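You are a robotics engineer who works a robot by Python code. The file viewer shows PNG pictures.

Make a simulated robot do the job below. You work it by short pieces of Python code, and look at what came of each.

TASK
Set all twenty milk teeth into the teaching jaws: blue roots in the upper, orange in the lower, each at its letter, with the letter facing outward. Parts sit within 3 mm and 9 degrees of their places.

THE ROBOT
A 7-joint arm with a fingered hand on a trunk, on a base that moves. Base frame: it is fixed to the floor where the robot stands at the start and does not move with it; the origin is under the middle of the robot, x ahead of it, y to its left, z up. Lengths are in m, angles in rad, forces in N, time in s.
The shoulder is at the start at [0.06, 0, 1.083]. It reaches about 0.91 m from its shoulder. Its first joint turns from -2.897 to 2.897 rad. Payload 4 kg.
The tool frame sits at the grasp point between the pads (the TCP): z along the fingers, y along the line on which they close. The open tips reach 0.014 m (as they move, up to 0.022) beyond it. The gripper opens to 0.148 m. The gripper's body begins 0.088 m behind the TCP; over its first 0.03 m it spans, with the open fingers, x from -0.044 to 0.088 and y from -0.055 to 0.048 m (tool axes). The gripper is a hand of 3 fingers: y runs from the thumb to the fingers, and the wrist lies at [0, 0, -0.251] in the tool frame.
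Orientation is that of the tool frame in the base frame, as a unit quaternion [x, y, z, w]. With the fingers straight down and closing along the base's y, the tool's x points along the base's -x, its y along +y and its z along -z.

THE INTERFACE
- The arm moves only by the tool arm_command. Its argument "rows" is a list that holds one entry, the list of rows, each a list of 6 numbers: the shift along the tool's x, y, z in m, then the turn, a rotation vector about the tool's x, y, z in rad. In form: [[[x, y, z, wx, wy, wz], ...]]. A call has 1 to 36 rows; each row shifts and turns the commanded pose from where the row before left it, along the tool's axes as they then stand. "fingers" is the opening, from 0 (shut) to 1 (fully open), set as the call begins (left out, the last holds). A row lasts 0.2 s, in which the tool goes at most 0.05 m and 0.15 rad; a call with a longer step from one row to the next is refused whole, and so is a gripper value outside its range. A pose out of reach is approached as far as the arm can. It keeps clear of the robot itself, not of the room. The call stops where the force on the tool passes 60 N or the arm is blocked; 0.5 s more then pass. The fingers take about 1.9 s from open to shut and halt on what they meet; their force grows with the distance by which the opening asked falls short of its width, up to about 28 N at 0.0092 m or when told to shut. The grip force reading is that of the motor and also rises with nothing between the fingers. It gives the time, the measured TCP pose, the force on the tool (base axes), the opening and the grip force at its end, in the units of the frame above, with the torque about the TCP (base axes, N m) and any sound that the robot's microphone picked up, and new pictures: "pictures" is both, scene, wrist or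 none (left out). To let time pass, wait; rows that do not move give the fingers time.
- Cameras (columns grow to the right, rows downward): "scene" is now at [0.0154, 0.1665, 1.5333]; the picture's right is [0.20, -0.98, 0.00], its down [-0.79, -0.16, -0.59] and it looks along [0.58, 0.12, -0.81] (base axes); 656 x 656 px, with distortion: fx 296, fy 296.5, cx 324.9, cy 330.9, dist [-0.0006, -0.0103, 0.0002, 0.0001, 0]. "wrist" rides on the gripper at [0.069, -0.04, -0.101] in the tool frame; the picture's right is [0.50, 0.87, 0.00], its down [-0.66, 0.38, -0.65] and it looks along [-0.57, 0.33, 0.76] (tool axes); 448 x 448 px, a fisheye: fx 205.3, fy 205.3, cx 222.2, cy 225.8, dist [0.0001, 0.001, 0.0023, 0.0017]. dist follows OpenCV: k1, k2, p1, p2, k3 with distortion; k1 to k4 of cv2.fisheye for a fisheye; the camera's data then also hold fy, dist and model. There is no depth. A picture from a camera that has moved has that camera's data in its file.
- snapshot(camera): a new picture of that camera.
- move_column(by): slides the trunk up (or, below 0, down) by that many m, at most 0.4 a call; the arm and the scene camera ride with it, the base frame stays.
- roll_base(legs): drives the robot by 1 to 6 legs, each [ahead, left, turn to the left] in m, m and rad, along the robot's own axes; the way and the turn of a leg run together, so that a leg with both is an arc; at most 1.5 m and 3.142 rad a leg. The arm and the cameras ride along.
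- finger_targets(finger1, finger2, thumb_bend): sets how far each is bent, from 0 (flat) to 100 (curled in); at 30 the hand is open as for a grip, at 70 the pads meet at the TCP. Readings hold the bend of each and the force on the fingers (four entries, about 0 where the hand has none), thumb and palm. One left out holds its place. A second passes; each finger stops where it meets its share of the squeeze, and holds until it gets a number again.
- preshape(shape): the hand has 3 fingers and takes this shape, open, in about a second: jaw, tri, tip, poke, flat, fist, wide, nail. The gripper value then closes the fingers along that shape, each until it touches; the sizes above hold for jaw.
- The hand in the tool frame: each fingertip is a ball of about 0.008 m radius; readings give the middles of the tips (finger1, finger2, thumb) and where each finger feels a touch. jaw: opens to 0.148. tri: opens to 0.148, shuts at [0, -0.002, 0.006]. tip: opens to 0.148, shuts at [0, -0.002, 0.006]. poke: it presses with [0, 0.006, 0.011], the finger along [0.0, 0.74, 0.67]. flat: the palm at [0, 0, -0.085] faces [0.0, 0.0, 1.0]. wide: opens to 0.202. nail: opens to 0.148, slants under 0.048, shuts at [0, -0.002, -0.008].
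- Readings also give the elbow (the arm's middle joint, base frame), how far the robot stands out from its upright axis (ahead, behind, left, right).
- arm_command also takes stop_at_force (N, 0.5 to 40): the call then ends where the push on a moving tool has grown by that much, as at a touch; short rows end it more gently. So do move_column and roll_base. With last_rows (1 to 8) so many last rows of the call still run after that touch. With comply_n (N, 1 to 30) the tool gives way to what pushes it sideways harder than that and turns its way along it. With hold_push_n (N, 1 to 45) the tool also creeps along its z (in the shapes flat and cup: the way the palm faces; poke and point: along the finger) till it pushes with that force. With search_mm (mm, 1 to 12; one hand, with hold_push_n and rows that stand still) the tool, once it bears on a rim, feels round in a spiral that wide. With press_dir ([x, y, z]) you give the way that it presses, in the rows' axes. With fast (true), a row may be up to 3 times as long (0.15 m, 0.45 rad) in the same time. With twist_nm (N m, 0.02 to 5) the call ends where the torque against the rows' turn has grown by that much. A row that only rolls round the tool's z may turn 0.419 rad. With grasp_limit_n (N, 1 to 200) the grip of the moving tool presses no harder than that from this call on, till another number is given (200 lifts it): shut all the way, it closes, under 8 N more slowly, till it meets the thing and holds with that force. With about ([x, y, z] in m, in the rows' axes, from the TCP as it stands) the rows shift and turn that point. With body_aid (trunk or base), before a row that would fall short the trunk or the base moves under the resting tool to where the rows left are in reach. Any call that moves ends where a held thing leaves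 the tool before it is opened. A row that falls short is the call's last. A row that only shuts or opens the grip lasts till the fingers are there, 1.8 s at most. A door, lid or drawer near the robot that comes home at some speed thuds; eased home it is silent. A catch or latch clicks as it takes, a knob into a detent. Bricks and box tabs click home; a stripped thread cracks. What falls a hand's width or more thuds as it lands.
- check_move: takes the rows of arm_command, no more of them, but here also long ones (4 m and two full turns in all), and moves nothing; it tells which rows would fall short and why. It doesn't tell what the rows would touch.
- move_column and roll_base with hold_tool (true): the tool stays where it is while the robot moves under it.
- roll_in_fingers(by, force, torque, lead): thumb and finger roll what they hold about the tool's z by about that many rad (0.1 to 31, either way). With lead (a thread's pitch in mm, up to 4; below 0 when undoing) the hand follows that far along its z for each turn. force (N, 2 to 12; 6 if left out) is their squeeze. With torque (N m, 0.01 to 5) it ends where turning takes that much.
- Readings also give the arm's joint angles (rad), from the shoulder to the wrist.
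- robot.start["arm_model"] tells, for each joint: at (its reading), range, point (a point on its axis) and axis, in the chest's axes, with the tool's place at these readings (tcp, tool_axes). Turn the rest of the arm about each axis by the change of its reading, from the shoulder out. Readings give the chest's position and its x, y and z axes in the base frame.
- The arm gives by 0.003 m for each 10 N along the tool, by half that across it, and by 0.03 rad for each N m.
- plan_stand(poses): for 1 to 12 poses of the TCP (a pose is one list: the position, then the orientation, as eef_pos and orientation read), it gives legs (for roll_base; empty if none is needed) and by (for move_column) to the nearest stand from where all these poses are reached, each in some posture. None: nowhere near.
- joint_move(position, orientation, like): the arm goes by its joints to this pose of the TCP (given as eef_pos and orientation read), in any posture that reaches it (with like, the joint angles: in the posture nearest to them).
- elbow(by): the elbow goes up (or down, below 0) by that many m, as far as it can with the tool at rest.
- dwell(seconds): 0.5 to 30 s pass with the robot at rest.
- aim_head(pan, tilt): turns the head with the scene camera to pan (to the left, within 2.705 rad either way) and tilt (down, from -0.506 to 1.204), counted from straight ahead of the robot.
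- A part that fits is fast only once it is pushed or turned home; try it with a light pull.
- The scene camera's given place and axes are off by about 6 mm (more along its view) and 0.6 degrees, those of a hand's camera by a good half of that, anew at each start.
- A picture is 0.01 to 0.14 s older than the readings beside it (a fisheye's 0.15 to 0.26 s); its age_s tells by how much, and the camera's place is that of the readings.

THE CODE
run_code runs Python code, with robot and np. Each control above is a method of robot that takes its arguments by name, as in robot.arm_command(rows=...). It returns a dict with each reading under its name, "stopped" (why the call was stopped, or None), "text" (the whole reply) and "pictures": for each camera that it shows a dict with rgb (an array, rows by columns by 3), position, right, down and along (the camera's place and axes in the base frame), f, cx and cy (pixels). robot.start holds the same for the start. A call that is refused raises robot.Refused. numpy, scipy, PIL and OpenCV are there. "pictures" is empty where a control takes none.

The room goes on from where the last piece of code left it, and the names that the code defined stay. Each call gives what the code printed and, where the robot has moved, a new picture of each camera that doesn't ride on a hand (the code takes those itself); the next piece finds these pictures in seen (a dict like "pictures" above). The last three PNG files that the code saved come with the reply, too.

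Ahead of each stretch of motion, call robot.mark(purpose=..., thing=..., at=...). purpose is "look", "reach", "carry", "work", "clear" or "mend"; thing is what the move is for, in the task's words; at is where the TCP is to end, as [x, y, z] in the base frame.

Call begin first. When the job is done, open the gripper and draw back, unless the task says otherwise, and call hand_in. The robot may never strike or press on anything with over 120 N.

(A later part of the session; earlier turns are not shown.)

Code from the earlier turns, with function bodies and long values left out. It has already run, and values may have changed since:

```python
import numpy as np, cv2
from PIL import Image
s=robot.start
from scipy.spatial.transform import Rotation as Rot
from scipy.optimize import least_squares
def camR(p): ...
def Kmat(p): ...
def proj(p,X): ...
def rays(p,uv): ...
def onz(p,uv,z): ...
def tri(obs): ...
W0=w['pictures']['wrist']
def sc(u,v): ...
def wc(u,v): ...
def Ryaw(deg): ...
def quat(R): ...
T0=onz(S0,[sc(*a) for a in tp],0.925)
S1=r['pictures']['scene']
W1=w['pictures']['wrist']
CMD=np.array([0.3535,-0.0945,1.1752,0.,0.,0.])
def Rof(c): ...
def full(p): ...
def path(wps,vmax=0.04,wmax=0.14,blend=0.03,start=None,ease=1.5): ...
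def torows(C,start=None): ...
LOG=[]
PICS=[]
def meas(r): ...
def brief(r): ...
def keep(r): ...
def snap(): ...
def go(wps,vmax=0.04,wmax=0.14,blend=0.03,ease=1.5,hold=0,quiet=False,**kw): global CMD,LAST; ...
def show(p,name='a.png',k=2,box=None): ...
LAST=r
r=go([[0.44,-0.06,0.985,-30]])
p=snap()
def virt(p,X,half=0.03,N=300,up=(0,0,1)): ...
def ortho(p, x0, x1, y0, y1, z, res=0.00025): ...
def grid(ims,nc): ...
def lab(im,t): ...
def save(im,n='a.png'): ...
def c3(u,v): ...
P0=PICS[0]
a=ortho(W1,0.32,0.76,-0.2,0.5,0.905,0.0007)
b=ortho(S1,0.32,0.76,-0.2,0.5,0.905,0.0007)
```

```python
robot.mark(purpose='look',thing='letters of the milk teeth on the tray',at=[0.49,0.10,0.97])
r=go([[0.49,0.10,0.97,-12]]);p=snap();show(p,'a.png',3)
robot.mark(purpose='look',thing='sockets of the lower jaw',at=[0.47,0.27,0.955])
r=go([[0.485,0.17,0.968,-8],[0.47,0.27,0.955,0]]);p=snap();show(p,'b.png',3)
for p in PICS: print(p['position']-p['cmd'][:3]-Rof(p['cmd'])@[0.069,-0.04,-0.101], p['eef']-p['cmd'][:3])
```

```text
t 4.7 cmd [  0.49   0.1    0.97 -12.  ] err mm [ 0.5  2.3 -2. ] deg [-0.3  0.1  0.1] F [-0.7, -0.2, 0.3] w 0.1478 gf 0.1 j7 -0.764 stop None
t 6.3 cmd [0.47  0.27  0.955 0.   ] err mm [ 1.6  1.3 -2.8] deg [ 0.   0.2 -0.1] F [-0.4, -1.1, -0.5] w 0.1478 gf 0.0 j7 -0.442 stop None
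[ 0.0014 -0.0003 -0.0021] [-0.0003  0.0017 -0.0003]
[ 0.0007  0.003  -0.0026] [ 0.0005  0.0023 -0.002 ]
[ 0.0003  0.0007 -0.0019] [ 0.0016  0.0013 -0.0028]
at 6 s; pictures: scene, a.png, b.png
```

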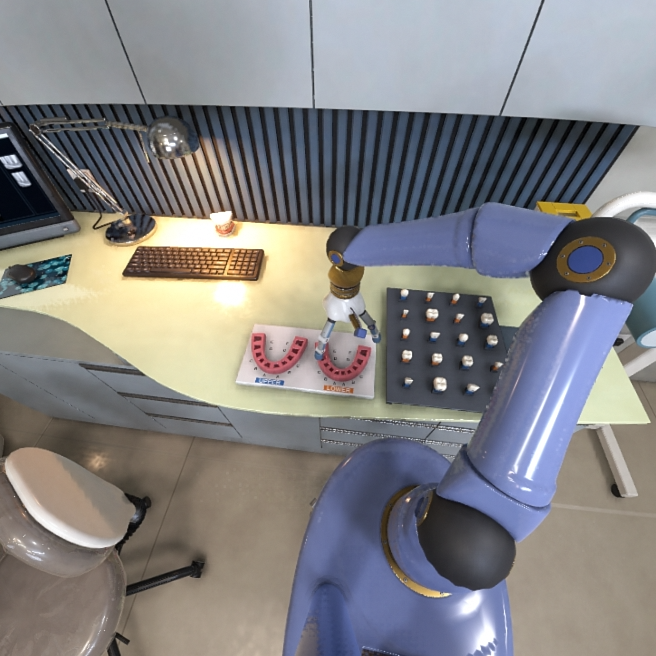

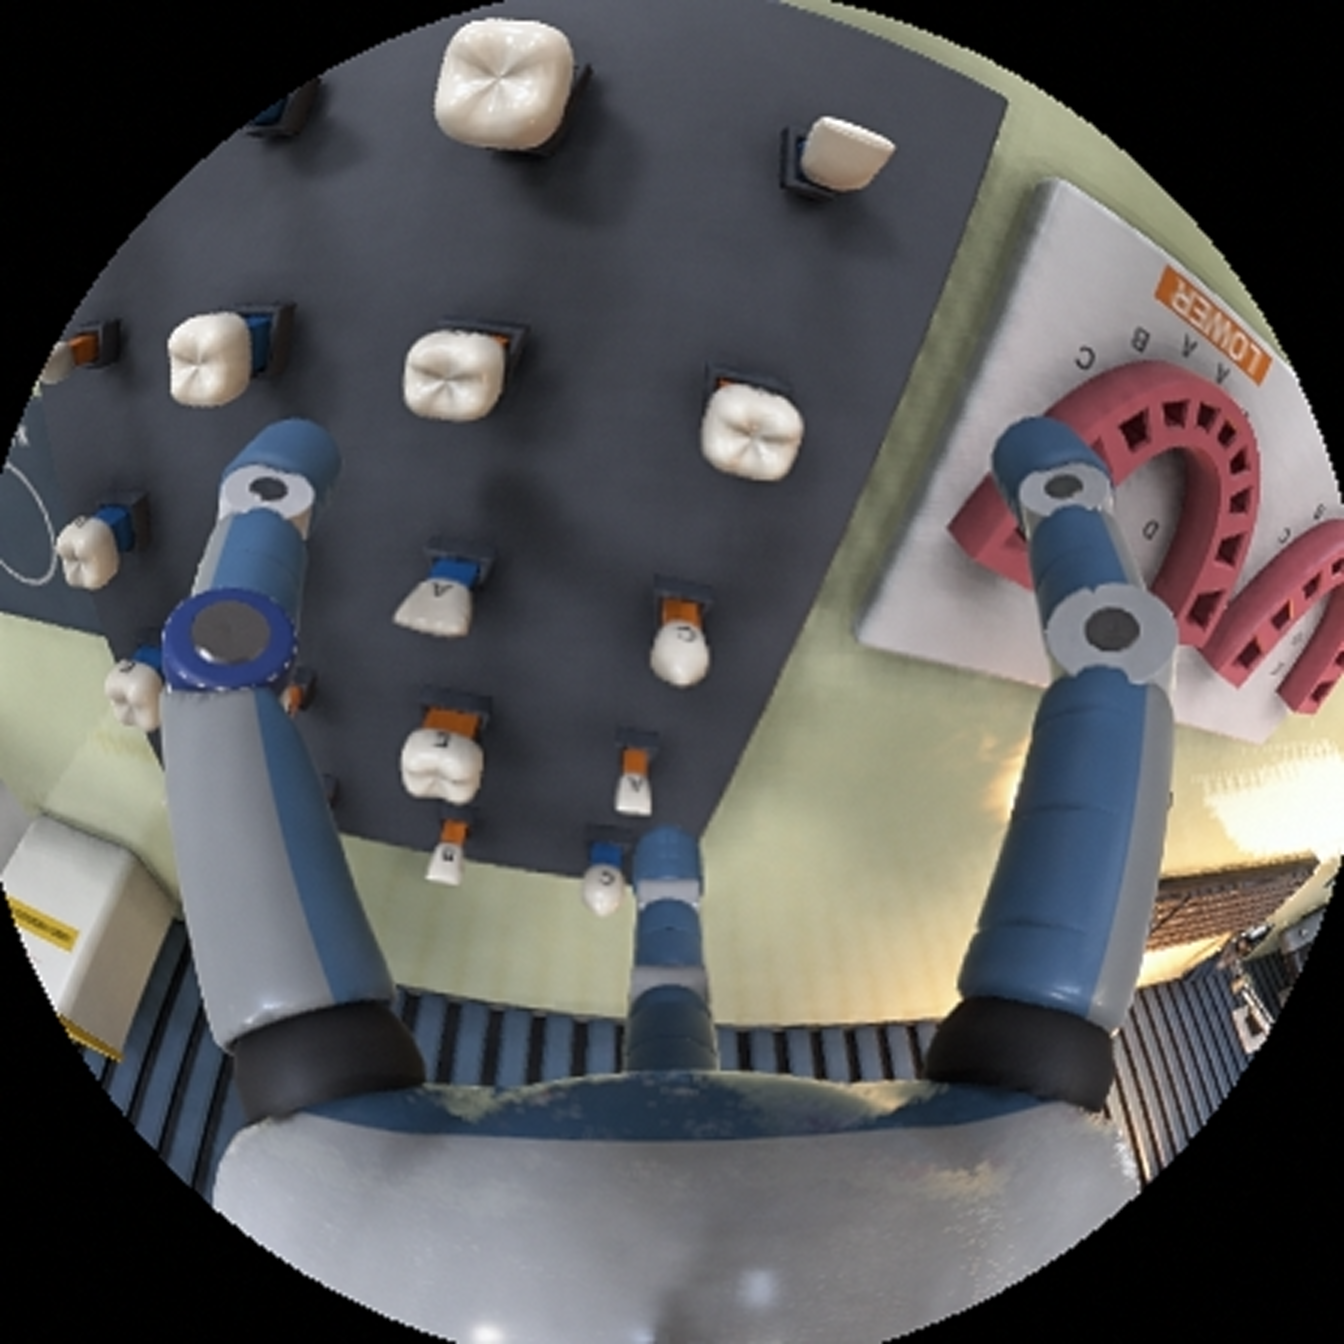

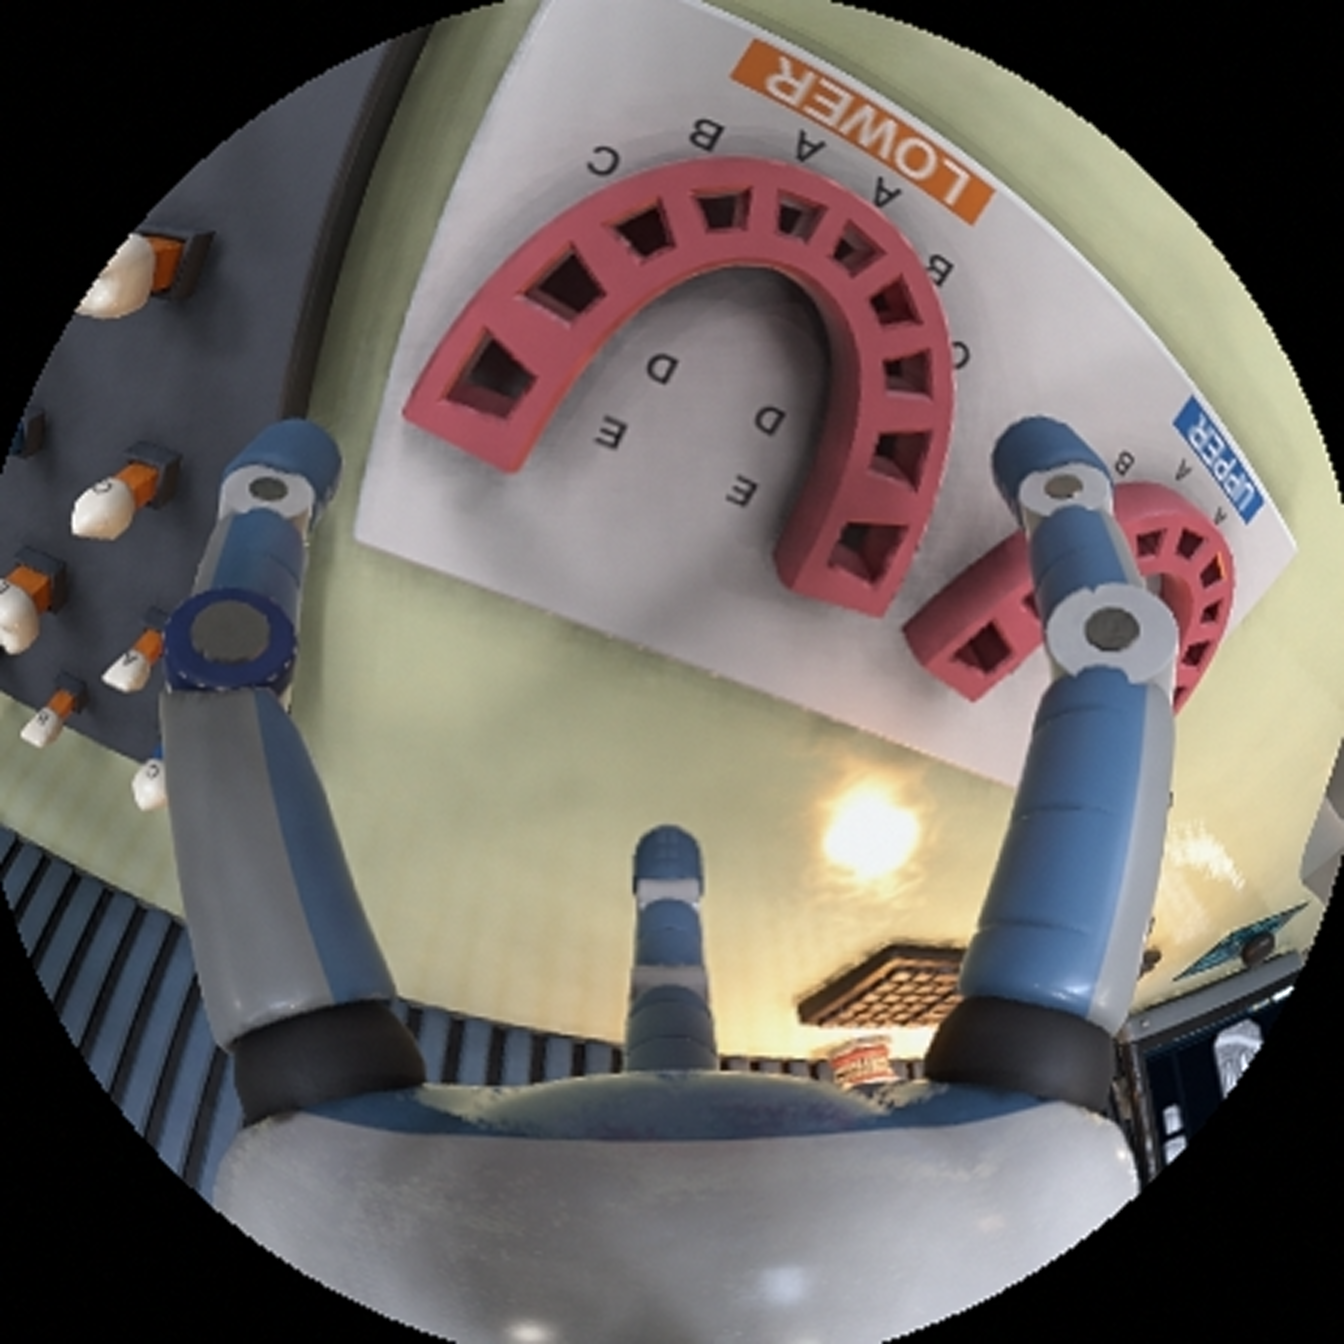

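```python
robot.mark(purpose='look',thing='sockets of the upper jaw',at=[0.45,0.415,0.95])
r=go([[0.45,0.415,0.95,-75]]);p=snap();show(p,'a.png',3)
print(r['text'])
for p in PICS: print(p['position']-p['cmd'][:3]-Rof(p['cmd'])@[0.069,-0.04,-0.101], p['eef']-p['cmd'][:3])
```

```text
t 7.7 cmd [  0.45    0.415   0.95  -75.   ] err mm [ 13.  -85.5   2.6] deg [-0.1 -0.1 44.6] F [0.1, -0.2, 0.1] w 0.1478 gf 0.1 j7 0.443 stop None
time: 7.7
eef_pos: [0.463, 0.3295, 0.9526]
orientation: [0.262, 0.965, 0.0, 0.001]
contact_force: [0.1, -0.2, 0.1]
wrist_torque: [0.0, -0.02, -0.01]
width: 0.1478
grasp_force: 0.1
shape: jaw
bend: [30.0, 30.0, 30.0]
finger forces: [0.1, 0.0, 0.1, 0.0, 0.0, 0.1]
fingertips: [[0.07, 0.041, 0.0064], [-0.0705, 0.0406, 0.0062], [0.0004, -0.0822, 0.0066]]
joint angles: [-2.861, -1.126, -1.593, 1.796, -1.141, 1.456, 0.443]
elbow: [0.4028, 0.012, 1.2265]
out of reach, approached as far as the arm can: row 5 (row 5: joint 1 at its end (1 is at the shoulder); short by 0.007 m and 0.052 rad)
joints allow a turn about the tool's z of: [2.618, -3.491]
trunk travel left (down, up): [-0.518, 0.072]
robot x, y, heading: [0.0366, 0.0581, 0.0]
stands out: [0.514, 0.324, 0.353, 0.307]
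chest position: [0.04, 0.0603, 1.0827]
chest axes: [[1.0, -0.0001, 0.0002], [0.0001, 1.0, -0.0002], [-0.0002, 0.0002, 1.0]]
head pan, tilt: [0.204, 0.935]
[ 0.0014 -0.0003 -0.0021] [-0.0003  0.0017 -0.0003]
[ 0.0007  0.003  -0.0026] [ 0.0005  0.0023 -0.002 ]
[ 0.0003  0.0007 -0.0019] [ 0.0016  0.0013 -0.0028]
[-0.0097 -0.1412  0.0018] [ 0.013  -0.0855  0.0026]
at 8 s; pictures: scene, a.png
```

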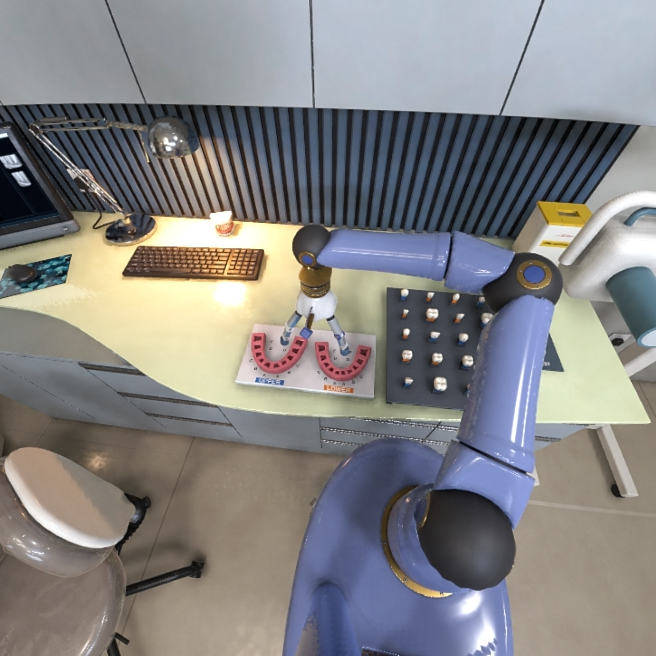

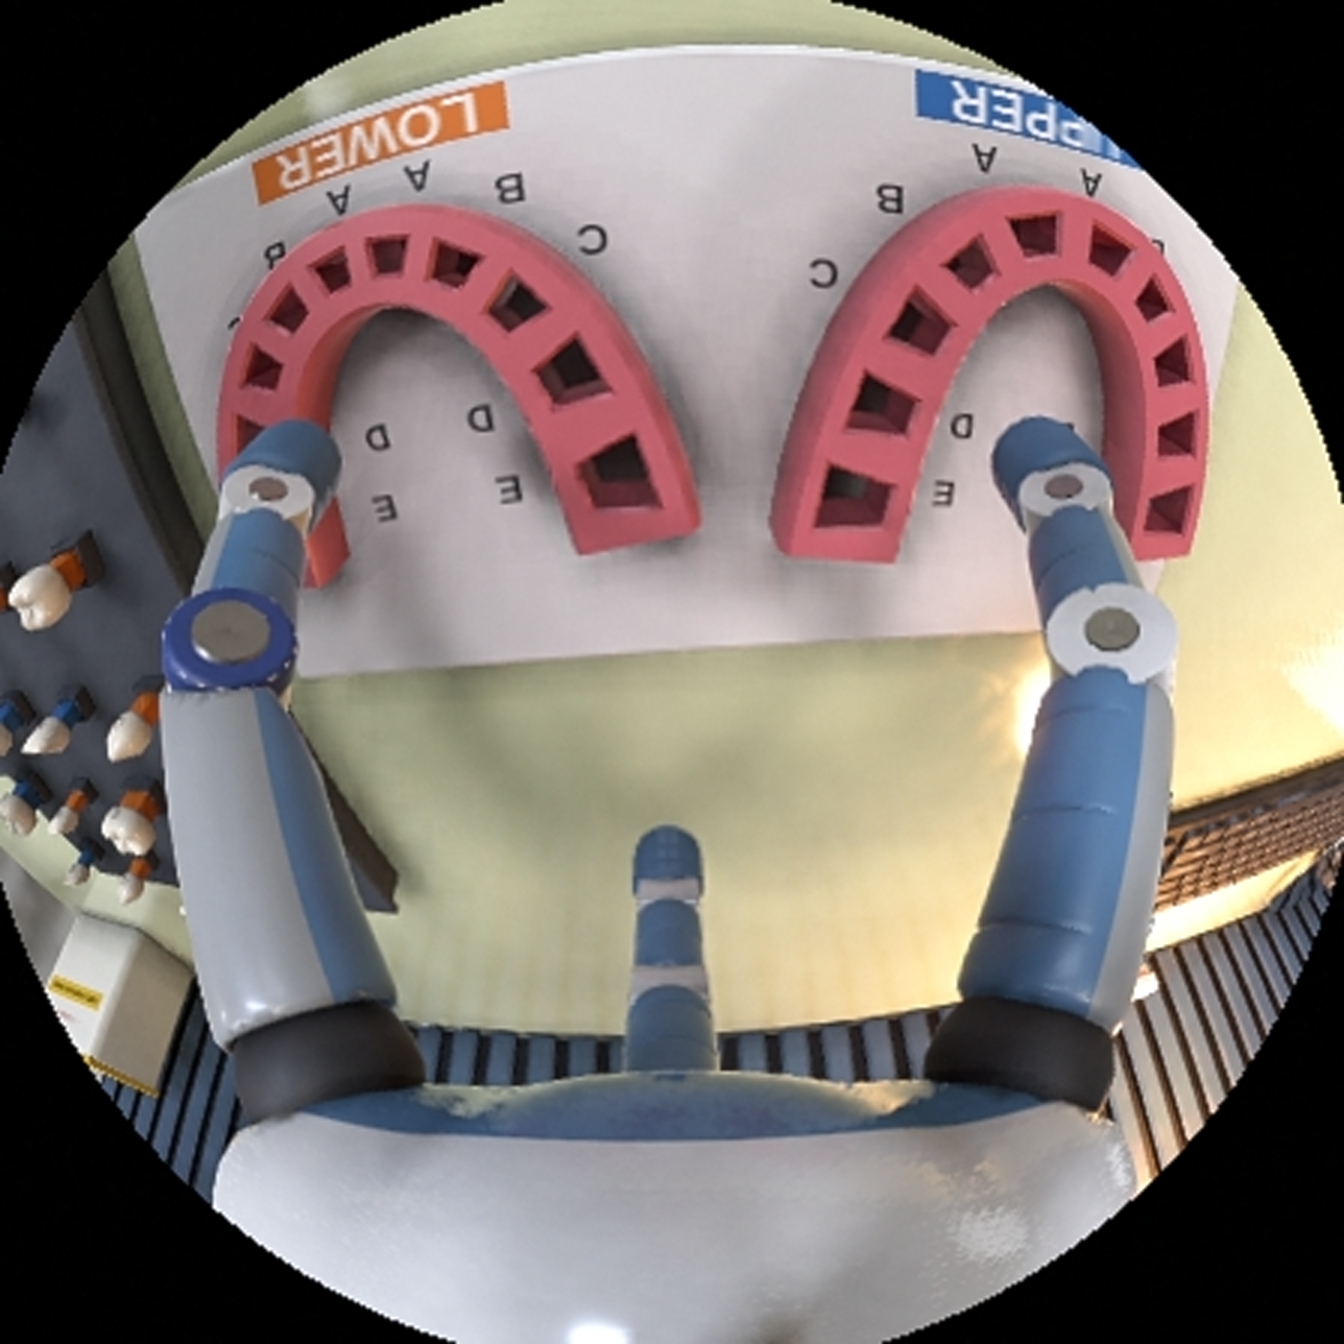

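```python
AM=s['arm_model'];q0=np.array(AM['at']);PT=np.array(AM['point']);AX=np.array(AM['axis']);AX/=np.linalg.norm(AX,axis=1)[:,None];RNG=np.array(AM['range'])
CH=np.array([0.0395,0.060,1.0828])
def fk(q,ch=None,allp=False):
    R=np.eye(3);t=np.zeros(3);pts=[]
    for i in range(7):
        pts.append(R@PT[i]+t)
        Ri=Rot.from_rotvec(AX[i]*(q[i]-q0[i])).as_matrix();ti=PT[i]-Ri@PT[i]
        t=R@ti+t;R=R@Ri
    ch=CH if ch is None else ch
    P=R@np.array(AM['tcp'])+t+ch;Rt=R@np.array(AM['tool_axes']).T
    return (P,Rt,np.array(pts)+ch) if allp else (P,Rt)
def ik(P,R,qi,wt=0.002):
    def f(q):
        p,r_=fk(q);return np.r_[(p-P),0.3*Rot.from_matrix(r_@R.T).as_rotvec(),wt*(q-qi)]
    o=least_squares(f,np.clip(qi,RNG[:,0]+1e-3,RNG[:,1]-1e-3),bounds=(RNG[:,0],RNG[:,1]));return o.x,np.linalg.norm(o.fun[:6])
for c,r_ in LOG:
    P,R=fk(r_['joint angles']);print(r_['joint angles'],P,np.array(r_['eef_pos'])-P,r_['elbow'])
qn=np.array(LAST['joint angles'])
for P,y in [([0.45,0.415,1.0],-75),([0.45,0.415,0.92],90),([0.45,0.48,0.92],-90),([0.68,-0.09,0.92],-90),([0.4,-0.1,0.92],-90),([0.4,-0.1,0.92],90),([0.4,0.25,0.92],0)]:
    az=np.arctan2(P[1]-0.06,P[0]-0.1)
    q,e=ik(np.array(P),Ryaw(y),np.array([-az,0.8,0,1.2,0,1.2,0]));print(P,y,q,round(e,4))
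q,e=ik(np.array([0.45,0.415,1.0]),Ryaw(-75),np.array([-0.8,0.8,0,1.2,0,1.2,0]))
for t in np.linspace(0,1,11):
    P,R,pp=fk(qn+(q-qn)*t,allp=True);print(round(t,1),P,R[:,2],pp[3])
C=np.array([[0.463,0.3295,0.9526,-30.3,0,0]])
print(robot.check_move(rows=[torows([full([0.45,0.47,0.95,-75])],start=C[0])])['text'])
```

```text
[-1.772, -0.337, -1.95, 2.103, -0.389, 0.948, -1.011] [ 0.4396 -0.0585  0.9839] [0.0001 0.0002 0.0008] [0.1562, -0.0564, 1.395]
[-2.332, -0.494, -2.005, 2.005, -0.545, 0.99, -0.764] [0.4906 0.1023 0.9691] [-0.0001  0.     -0.0011] [0.2439, -0.0438, 1.3729]
[-2.784, -0.691, -1.96, 1.895, -0.731, 1.077, -0.442] [0.4708 0.2714 0.9531] [ 0.0008 -0.0001 -0.0009] [0.3212, 0.0115, 1.3358]
[-2.861, -1.126, -1.593, 1.796, -1.141, 1.456, 0.443] [0.4628 0.3296 0.9541] [ 0.0002 -0.0001 -0.0015] [0.4028, 0.012, 1.2265]
[0.45, 0.415, 1.0] -75 [-0.8743  0.4998 -0.1153  1.5323  0.0614  1.113   0.4841] 0.0
[0.45, 0.415, 0.92] 90 [-0.3707  0.6813  0.5997  1.6269 -0.4447  0.9733 -2.0206] 0.0
[0.45, 0.48, 0.92] -90 [-1.0058  0.7416 -0.2062  1.3887  0.1621  1.0277  0.7685] 0.0
[0.68, -0.09, 0.92] -90 [ 0.2785  0.9053  0.0508  1.0633 -0.0436  1.1739 -0.2302] 0.0
[0.4, -0.1, 0.92] -90 [ 0.5706  0.23    0.0887  2.2465 -0.0328  0.6663 -0.4584] 0.0
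[0.4, -0.1, 0.92] 90 [-0.0822  0.2771 -0.6323  2.2468  0.2584  0.6858  2.4081] 0.0001
[0.4, 0.25, 0.92] 0 [-0.3809  0.2689  0.2033  2.194  -0.085   0.6859 -0.9279] 0.0
0.0 [0.4628 0.3296 0.9541] [ 0.0009 -0.0011 -1.    ] [0.4019 0.0109 1.2271]
0.1 [0.4911 0.3019 1.0483] [ 0.0984  0.1162 -0.9883] [ 0.3592 -0.034   1.2789]
0.2 [0.4954 0.2782 1.1332] [ 0.2123  0.1879 -0.959 ] [ 0.3045 -0.0598  1.3244]
0.3 [0.4814 0.2677 1.201 ] [ 0.3187  0.2155 -0.923 ] [ 0.2458 -0.0635  1.3622]
0.4 [0.4587 0.275  1.2454] [ 0.4002  0.2072 -0.8927] [ 0.1916 -0.0455  1.3913]
0.5 [0.4372 0.2986 1.262 ] [ 0.446   0.173  -0.8782] [ 0.1496 -0.0092  1.4106]
0.6 [0.4246 0.332  1.2497] [ 0.4497  0.1225 -0.8847] [0.1254 0.0395 1.42  ]
0.7 [0.4233 0.3663 1.2107] [ 0.407   0.0657 -0.9111] [0.1223 0.093  1.4192]
0.8 [0.4309 0.3934 1.1505] [ 0.3151  0.0148 -0.949 ] [0.1403 0.1432 1.4087]
0.9 [0.4417 0.4094 1.0771] [ 0.1758 -0.0137 -0.9843] [0.1768 0.1827 1.389 ]
1.0 [0.45  0.415 1.   ] [-0. -0. -1.] [0.2264 0.2057 1.361 ]
would fall short: row 1 (row 1: joint 1 at its end (1 is at the shoulder); short by 0.141 m and 0.768 rad; another posture of the arm reaches the last pose; with body_aid the robot looks for a place from which the rows are in reach)
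fingertips at the last pose, as now bent (base frame): [[0.47, 0.549, 0.944], [0.508, 0.411, 0.944], [0.37, 0.448, 0.944]]
at 8 s; pictures: scene
```

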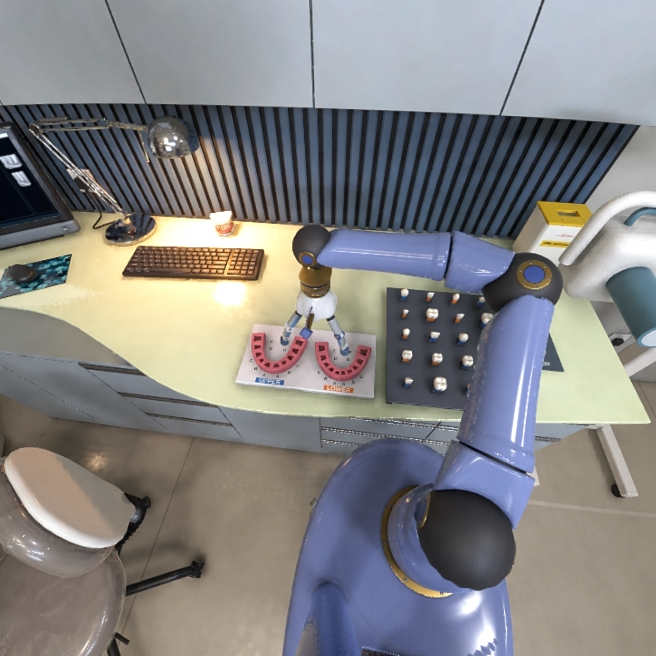

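```python
CMD=np.array([0.4628,0.3296,0.9545,-30.3,0,0]);PICS[3]['cmd']=CMD.copy()
for p,(c,r_) in zip(PICS,LOG): p['q']=np.array(r_['joint angles']);p['chest']=np.array(r_['chest position'])
for n,a,b in [('lowerLE outer end',(882,616),(700,527)),('lowerLE inner end',(793,590),(581,555)),('E letter L',(741,491),(509,489)),('D letter L',(769,418),(481,417)),('E letter R',(611,432),(385,507)),('D R',(662,368),(378,436)),('A R',(808,147),(339,200)),('A L',(886,191),(416,175)),('Lower label',(996,196),(504,82)),('Lower label',(730,76),(262,204)),('upper RE out',(903,630),(773,520)),('upper RE in',(975,701),(895,562))]:
    print(n,*tri([(PICS[2],c3(*a)),(PICS[3],c3(*b))]))
a=ortho(PICS[2],0.33,0.52,0.17,0.50,0.903,0.00028);b=ortho(PICS[3],0.33,0.52,0.17,0.50,0.903,0.00028)
save(np.vstack([a,b]))
```

```text
lowerLE outer end [0.4568 0.3375 0.9078] [array([-0.1,  0.3]), array([-0.1, -0.3])]
lowerLE inner end [0.4624 0.3063 0.9118] [array([-0.2,  0.5]), array([-0.1, -0.5])]
E letter L [0.4512 0.2838 0.8919] [array([-0.1,  0.2]), array([-0.1, -0.2])]
D letter L [0.429  0.2784 0.8913] [array([-0.1,  0.3]), array([-0.1, -0.3])]
E letter R [0.4538 0.2437 0.8922] [array([-0.1,  0.2]), array([-0. , -0.1])]
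D R [0.4313 0.2466 0.892 ] [array([ 0. , -0.1]), array([0. , 0.1])]
A R [0.3618 0.2463 0.8922] [array([-0.1,  0.2]), array([-0.1, -0.2])]
A L [0.3597 0.2682 0.8921] [array([-0.3,  0.6]), array([-0.2, -0.6])]
Lower label [0.3393 0.2919 0.8922] [array([ 0. , -0.1]), array([0. , 0.1])]
Lower label [0.3557 0.2212 0.8905] [array([-0.2,  0.4]), array([-0.2, -0.3])]
upper RE out [0.4627 0.3597 0.8918] [array([ 0.1, -0.2]), array([0. , 0.2])]
upper RE in [0.4645 0.3918 0.9099] [array([-0.2,  0.5]), array([-0.1, -0.7])]
at 8 s; pictures: a.png
```

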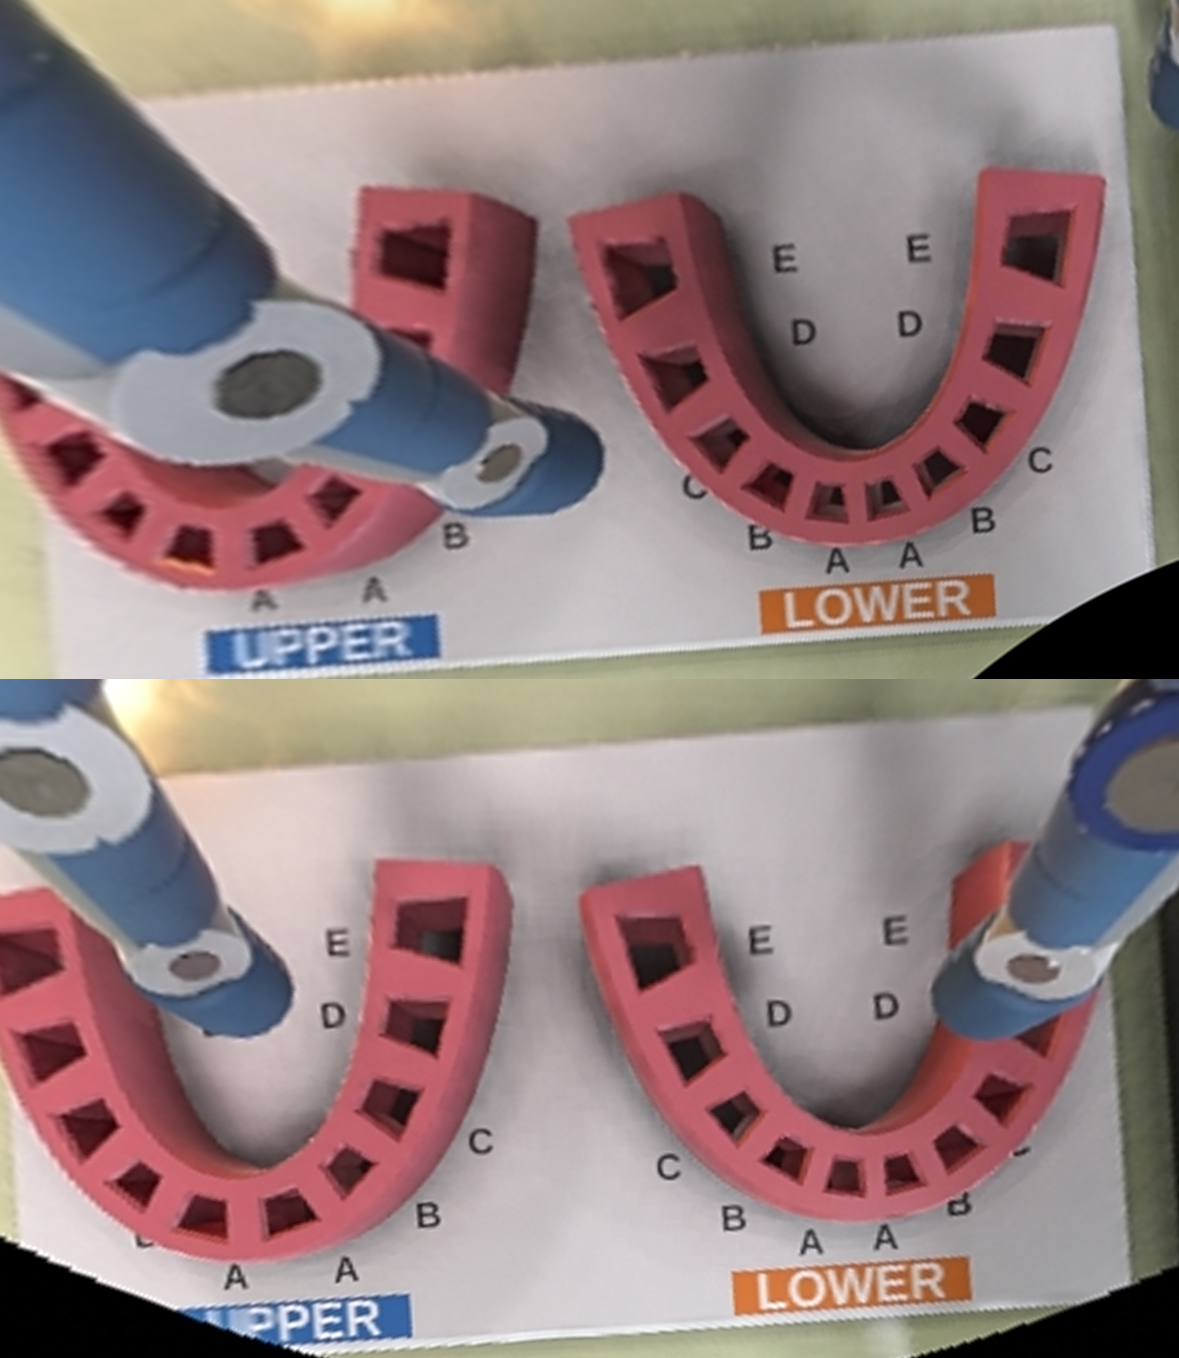

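```python
def dev(qa,qb):
    Pa,_=fk(qa);Pb,_=fk(qb);d=Pb-Pa;m=0;lo=9;el=9
    for t in np.linspace(0,1,41):
        P,R,pp=fk(qa+(qb-qa)*t,allp=True);u=np.clip((P-Pa)@d/(d@d),0,1);m=max(m,np.linalg.norm(P-Pa-u*d));lo=min(lo,P[2]);el=min(el,np.linalg.norm(pp[3]-S1['position']))
    return round(m,3),round(lo,3),round(el,3)
for P in ([0.45,0.415,1.0],[0.45,0.40,1.08],[0.43,0.38,1.15]):
  for j3 in (-0.6,-0.3,0,0.3,0.6):
    az=np.arctan2(P[1]-0.06,P[0]-0.1)
    q,e=ik(np.array(P),Ryaw(-100),np.array([-az+j3,0.5,j3,1.5,0,1.2,0.9]));print(P,q.round(2),round(e,4),dev(qn,q))
```

```text
[0.45, 0.415, 1.0] [-1.16  0.55 -0.52  1.53  0.29  1.14  0.75] 0.0 (np.float64(0.256), np.float64(0.954), np.float64(0.164))
[0.45, 0.415, 1.0] [-0.99  0.51 -0.28  1.53  0.15  1.12  0.86] 0.0 (np.float64(0.276), np.float64(0.954), np.float64(0.17))
[0.45, 0.415, 1.0] [-0.8   0.5  -0.01  1.53  0.01  1.11  0.96] 0.0 (np.float64(0.297), np.float64(0.954), np.float64(0.174))
[0.45, 0.415, 1.0] [-0.61  0.51  0.25  1.53 -0.13  1.12  1.07] 0.0 (np.float64(0.318), np.float64(0.954), np.float64(0.177))
[0.45, 0.415, 1.0] [-0.45  0.54  0.49  1.53 -0.27  1.14  1.17] 0.0 (np.float64(0.336), np.float64(0.954), np.float64(0.178))
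[0.45, 0.4, 1.08] [-1.17  0.45 -0.57  1.42  0.24  1.33  0.76] 0.0 (np.float64(0.208), np.float64(0.954), np.float64(0.168))
[0.45, 0.4, 1.08] [-0.98  0.42 -0.3   1.42  0.12  1.32  0.85] 0.0 (np.float64(0.227), np.float64(0.954), np.float64(0.174))
[0.45, 0.4, 1.08] [-0.78  0.41 -0.01  1.42  0.    1.31  0.94] 0.0 (np.float64(0.248), np.float64(0.954), np.float64(0.179))
[0.45, 0.4, 1.08] [-0.57  0.42  0.28  1.42 -0.12  1.32  1.03] 0.0 (np.float64(0.269), np.float64(0.954), np.float64(0.181))
[0.45, 0.4, 1.08] [-0.38  0.45  0.55  1.42 -0.24  1.33  1.12] 0.0 (np.float64(0.286), np.float64(0.954), np.float64(0.181))
[0.43, 0.38, 1.15] [-1.21  0.35 -0.61  1.36  0.2   1.49  0.79] 0.0 (np.float64(0.167), np.float64(0.954), np.float64(0.172))
[0.43, 0.38, 1.15] [-1.01  0.31 -0.32  1.36  0.1   1.48  0.87] 0.0 (np.float64(0.184), np.float64(0.954), np.float64(0.178))
[0.43, 0.38, 1.15] [-0.77  0.3  -0.01  1.36  0.    1.48  0.94] 0.0 (np.float64(0.204), np.float64(0.954), np.float64(0.183))
[0.43, 0.38, 1.15] [-0.54  0.31  0.3   1.36 -0.09  1.48  1.02] 0.0 (np.float64(0.224), np.float64(0.954), np.float64(0.185))
[0.43, 0.38, 1.15] [-0.33  0.34  0.6   1.36 -0.19  1.49  1.09] 0.0 (np.float64(0.24), np.float64(0.954), np.float64(0.185))
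at 8 s; pictures: none, as the robot has not moved
```

```python
robot.mark(purpose='mend',thing='arm posture to reach the upper jaw',at=[0.43,0.38,1.15])
r=robot.joint_move(position=[0.43,0.38,1.15],orientation=quat(Ryaw(-100)),like=[-1.01,0.31,-0.32,1.36,0.1,1.48,0.87])
print(r['text']);LAST=r
print(fk(r['joint angles']))
```

```text
time: 11.0
eef_pos: [0.4306, 0.3802, 1.1498]
orientation: [0.766, 0.643, -0.001, -0.002]
contact_force: [-0.6, -0.3, -0.1]
wrist_torque: [0.0, 0.02, 0.0]
width: 0.1478
grasp_force: 0.1
shape: jaw
bend: [30.0, 30.0, 30.0]
finger forces: [0.0, 0.0, 0.0, 0.1, 0.1, 0.0]
fingertips: [[0.07, 0.041, 0.0064], [-0.0705, 0.0406, 0.0062], [0.0004, -0.0822, 0.0066]]
joint angles: [-0.993, 0.314, -0.304, 1.356, 0.096, 1.487, 0.871]
elbow: [0.1851, 0.1669, 1.393]
trunk travel left (down, up): [-0.518, 0.072]
robot x, y, heading: [0.0366, 0.0581, 0.0]
stands out: [0.455, 0.324, 0.421, 0.307]
chest position: [0.0402, 0.0602, 1.0832]
chest axes: [[1.0, -0.0001, 0.0], [0.0001, 1.0, 0.0], [0.0, 0.0, 1.0]]
head pan, tilt: [0.204, 0.935]
(array([0.4304, 0.3803, 1.1503]), array([[ 0.1752,  0.9845, -0.0032],
       [ 0.9845, -0.1752,  0.0015],
       [ 0.0009, -0.0035, -1.    ]]))
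at 11 s; pictures: scene
```

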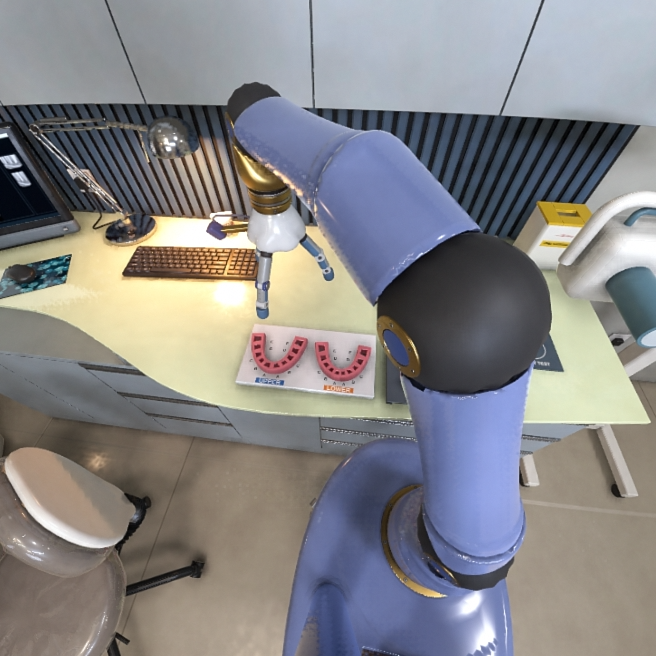

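```python
CMD=np.array([0.43,0.38,1.15,-100,0,0.])
def keep(r):
    p=dict(r['pictures']['wrist']);p['cmd']=CMD.copy();p['eef']=np.array(LAST['eef_pos']);p['quat']=np.array(LAST['orientation']);p['tips']=np.array(LAST['fingertips']);p['q']=np.array(LAST['joint angles']);p['chest']=np.array(LAST['chest position'])
    PICS.append(p);return p
def go(wps,vmax=0.04,wmax=0.14,blend=0.03,ease=1.5,hold=0,quiet=False,chk=True,**kw):
    global CMD,LAST
    C=path(wps,vmax,wmax,blend,ease=ease); rows=torows(C)+[[0.]*6]*hold
    assert len(rows)<=36,len(rows)
    if chk:
        t=robot.check_move(rows=[rows])['text']
        if 'would fall short' in t: raise RuntimeError(t)
    r=robot.arm_command(rows=[rows],**kw); CMD=C[-1].copy(); LAST=r; LOG.append((CMD.copy(),{k:v for k,v in r.items() if k!='pictures'}))
    if not quiet: brief(r)
    if 'out of reach' in r['text']: print(r['text'])
    return r
robot.mark(purpose='look',thing='sockets of the upper jaw',at=[0.43,0.385,0.95])
r=go([[0.43,0.385,0.95,-110]]);p=snap();show(p,'a.png',3)
print(r['joint angles'],fk(r['joint angles']))
```

```text
t 13.1 cmd [   0.43     0.385    0.95  -110.   ] err mm [-0.5  0.4 -0.9] deg [-0.2  0.  -0.1] F [1.0, -0.6, -0.5] w 0.1478 gf 0.1 j7 1.002 stop None
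[-0.991, 0.483, -0.276, 1.747, 0.157, 0.935, 1.002] (array([0.4307, 0.386 , 0.9505]), array([[ 0.3435,  0.9391, -0.0009],
       [ 0.9391, -0.3435, -0.0017],
       [-0.0019, -0.0003, -1.    ]]))
at 13 s; pictures: scene, a.png
```

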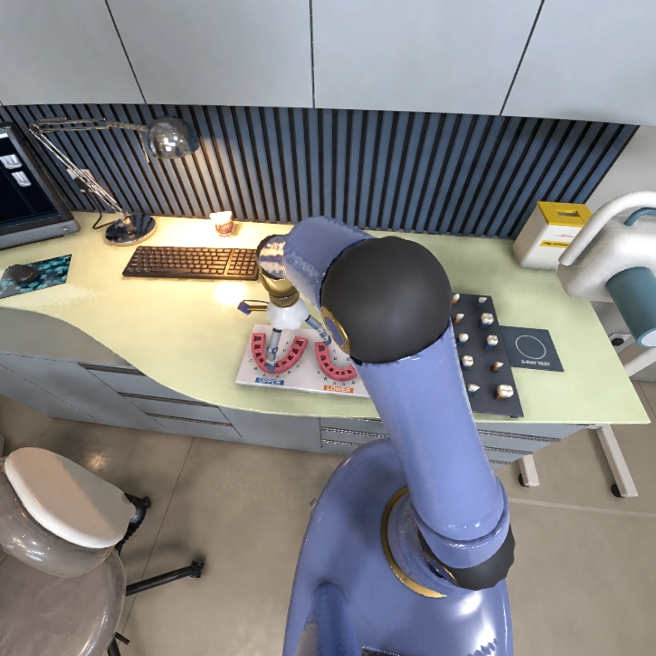

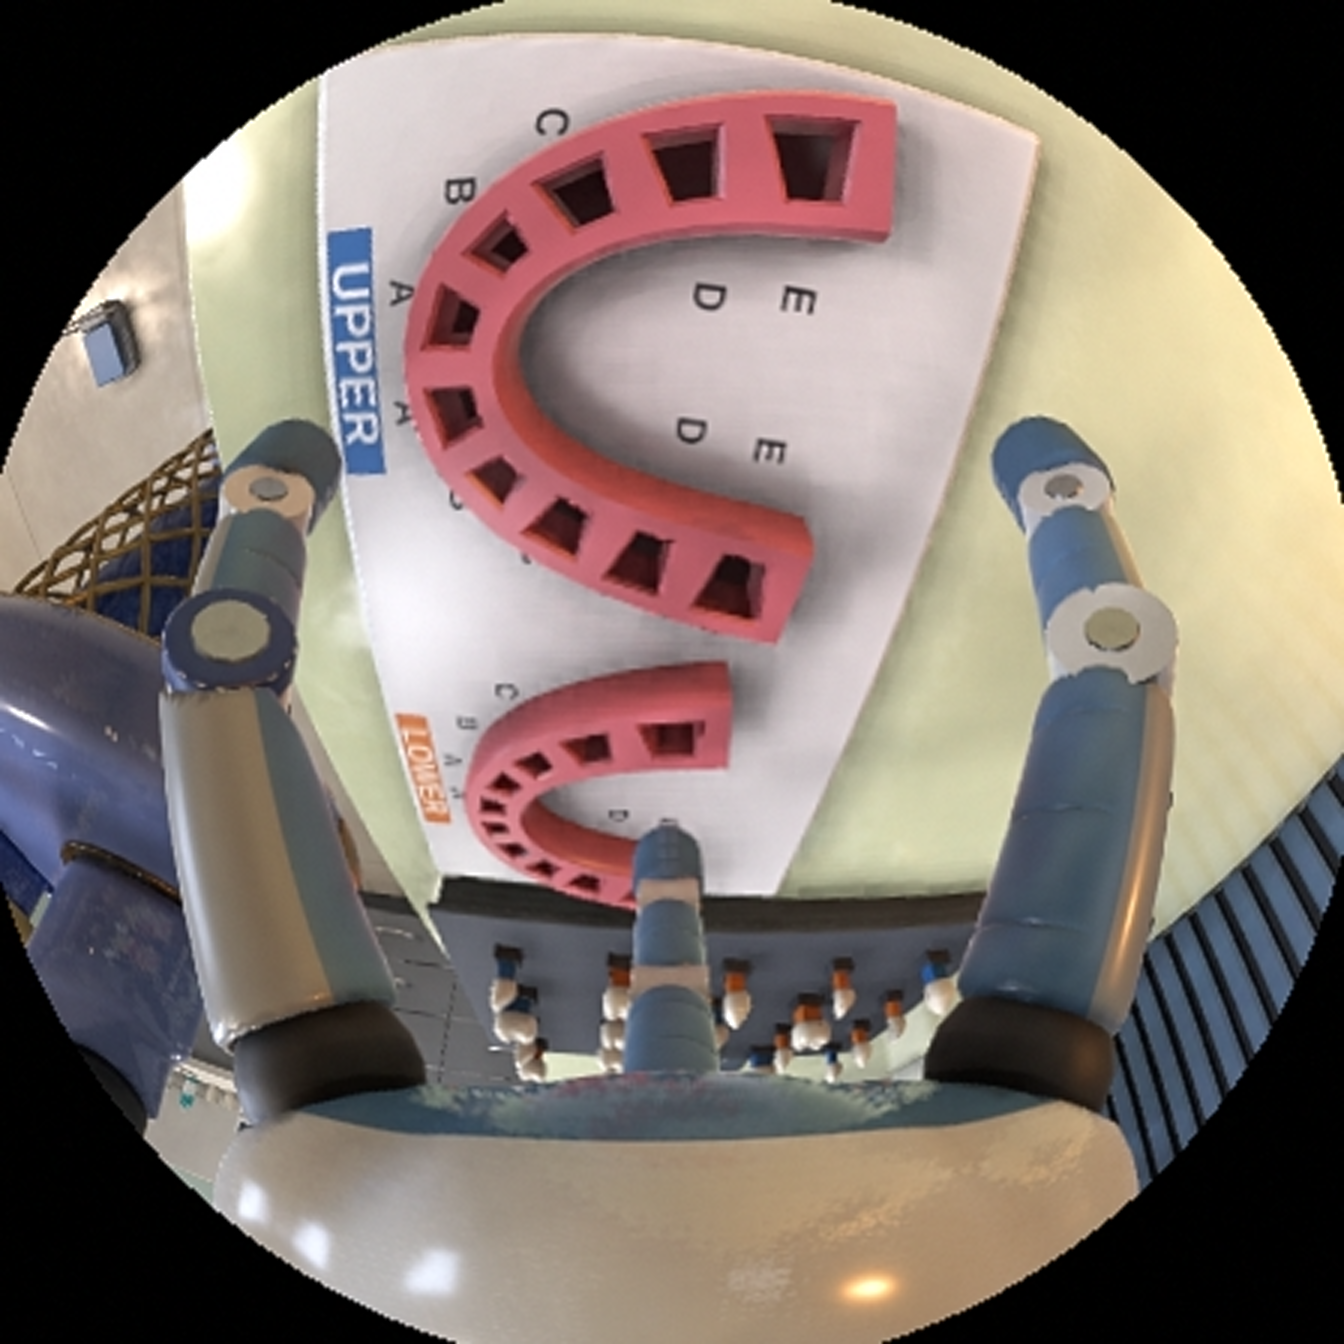

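```python
RM0=np.array([[0.5,0.8660254,0],[-0.655,0.378,-0.654],[-0.566,0.327,0.756]]).T
for p in PICS:
    Rt=Rot.from_quat(p['quat']).as_matrix(); Pf,Rf=fk(p['q'])
    print(Rt.T@(p['position']-p['eef']),Rf.T@(p['position']-Pf),(p['eef']-Pf),np.degrees(Rot.from_matrix(Rf.T@camR(p)).as_euler('ZXZ')),np.degrees(Rot.from_matrix(Rof(p['cmd']).T@camR(p)).as_euler('ZXZ')))
ims=[lab(ortho(PICS[i],0.32,0.52,0.17,0.52,0.892,0.0005),i) for i in (1,2,3,4)]
save(grid(ims,2))
```

```text
[ 0.0666 -0.0409 -0.0992] [ 0.0667 -0.0408 -0.0999] [0.0001 0.0002 0.0008] [-119.9984   40.9035 -179.9539] [-119.9928   40.8275  179.9967]
[ 0.0691 -0.0398 -0.1001] [ 0.0691 -0.0396 -0.0991] [-0.0001  0.     -0.0011] [-120.0005   40.8353  179.9077] [-119.8475   40.7001  179.6092]
[ 0.0706 -0.0407 -0.1016] [ 0.0698 -0.0408 -0.1008] [ 0.0008 -0.0001 -0.0009] [-120.1119   40.8677  179.926 ] [-120.159    40.7331 -179.9062]
[ 0.0684 -0.0395 -0.1004] [ 0.0684 -0.0395 -0.0988] [ 0.0002 -0.0001 -0.0015] [-119.7416   40.8384  179.8182] [-119.68     40.8916  179.7196]
[ 0.0682 -0.0369 -0.1011] [ 0.0673 -0.0379 -0.0996] [-0.0012 -0.0006 -0.0014] [-119.8121   40.9436  179.8613] [-119.6424   41.031   179.7587]
at 13 s; pictures: a.png
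```

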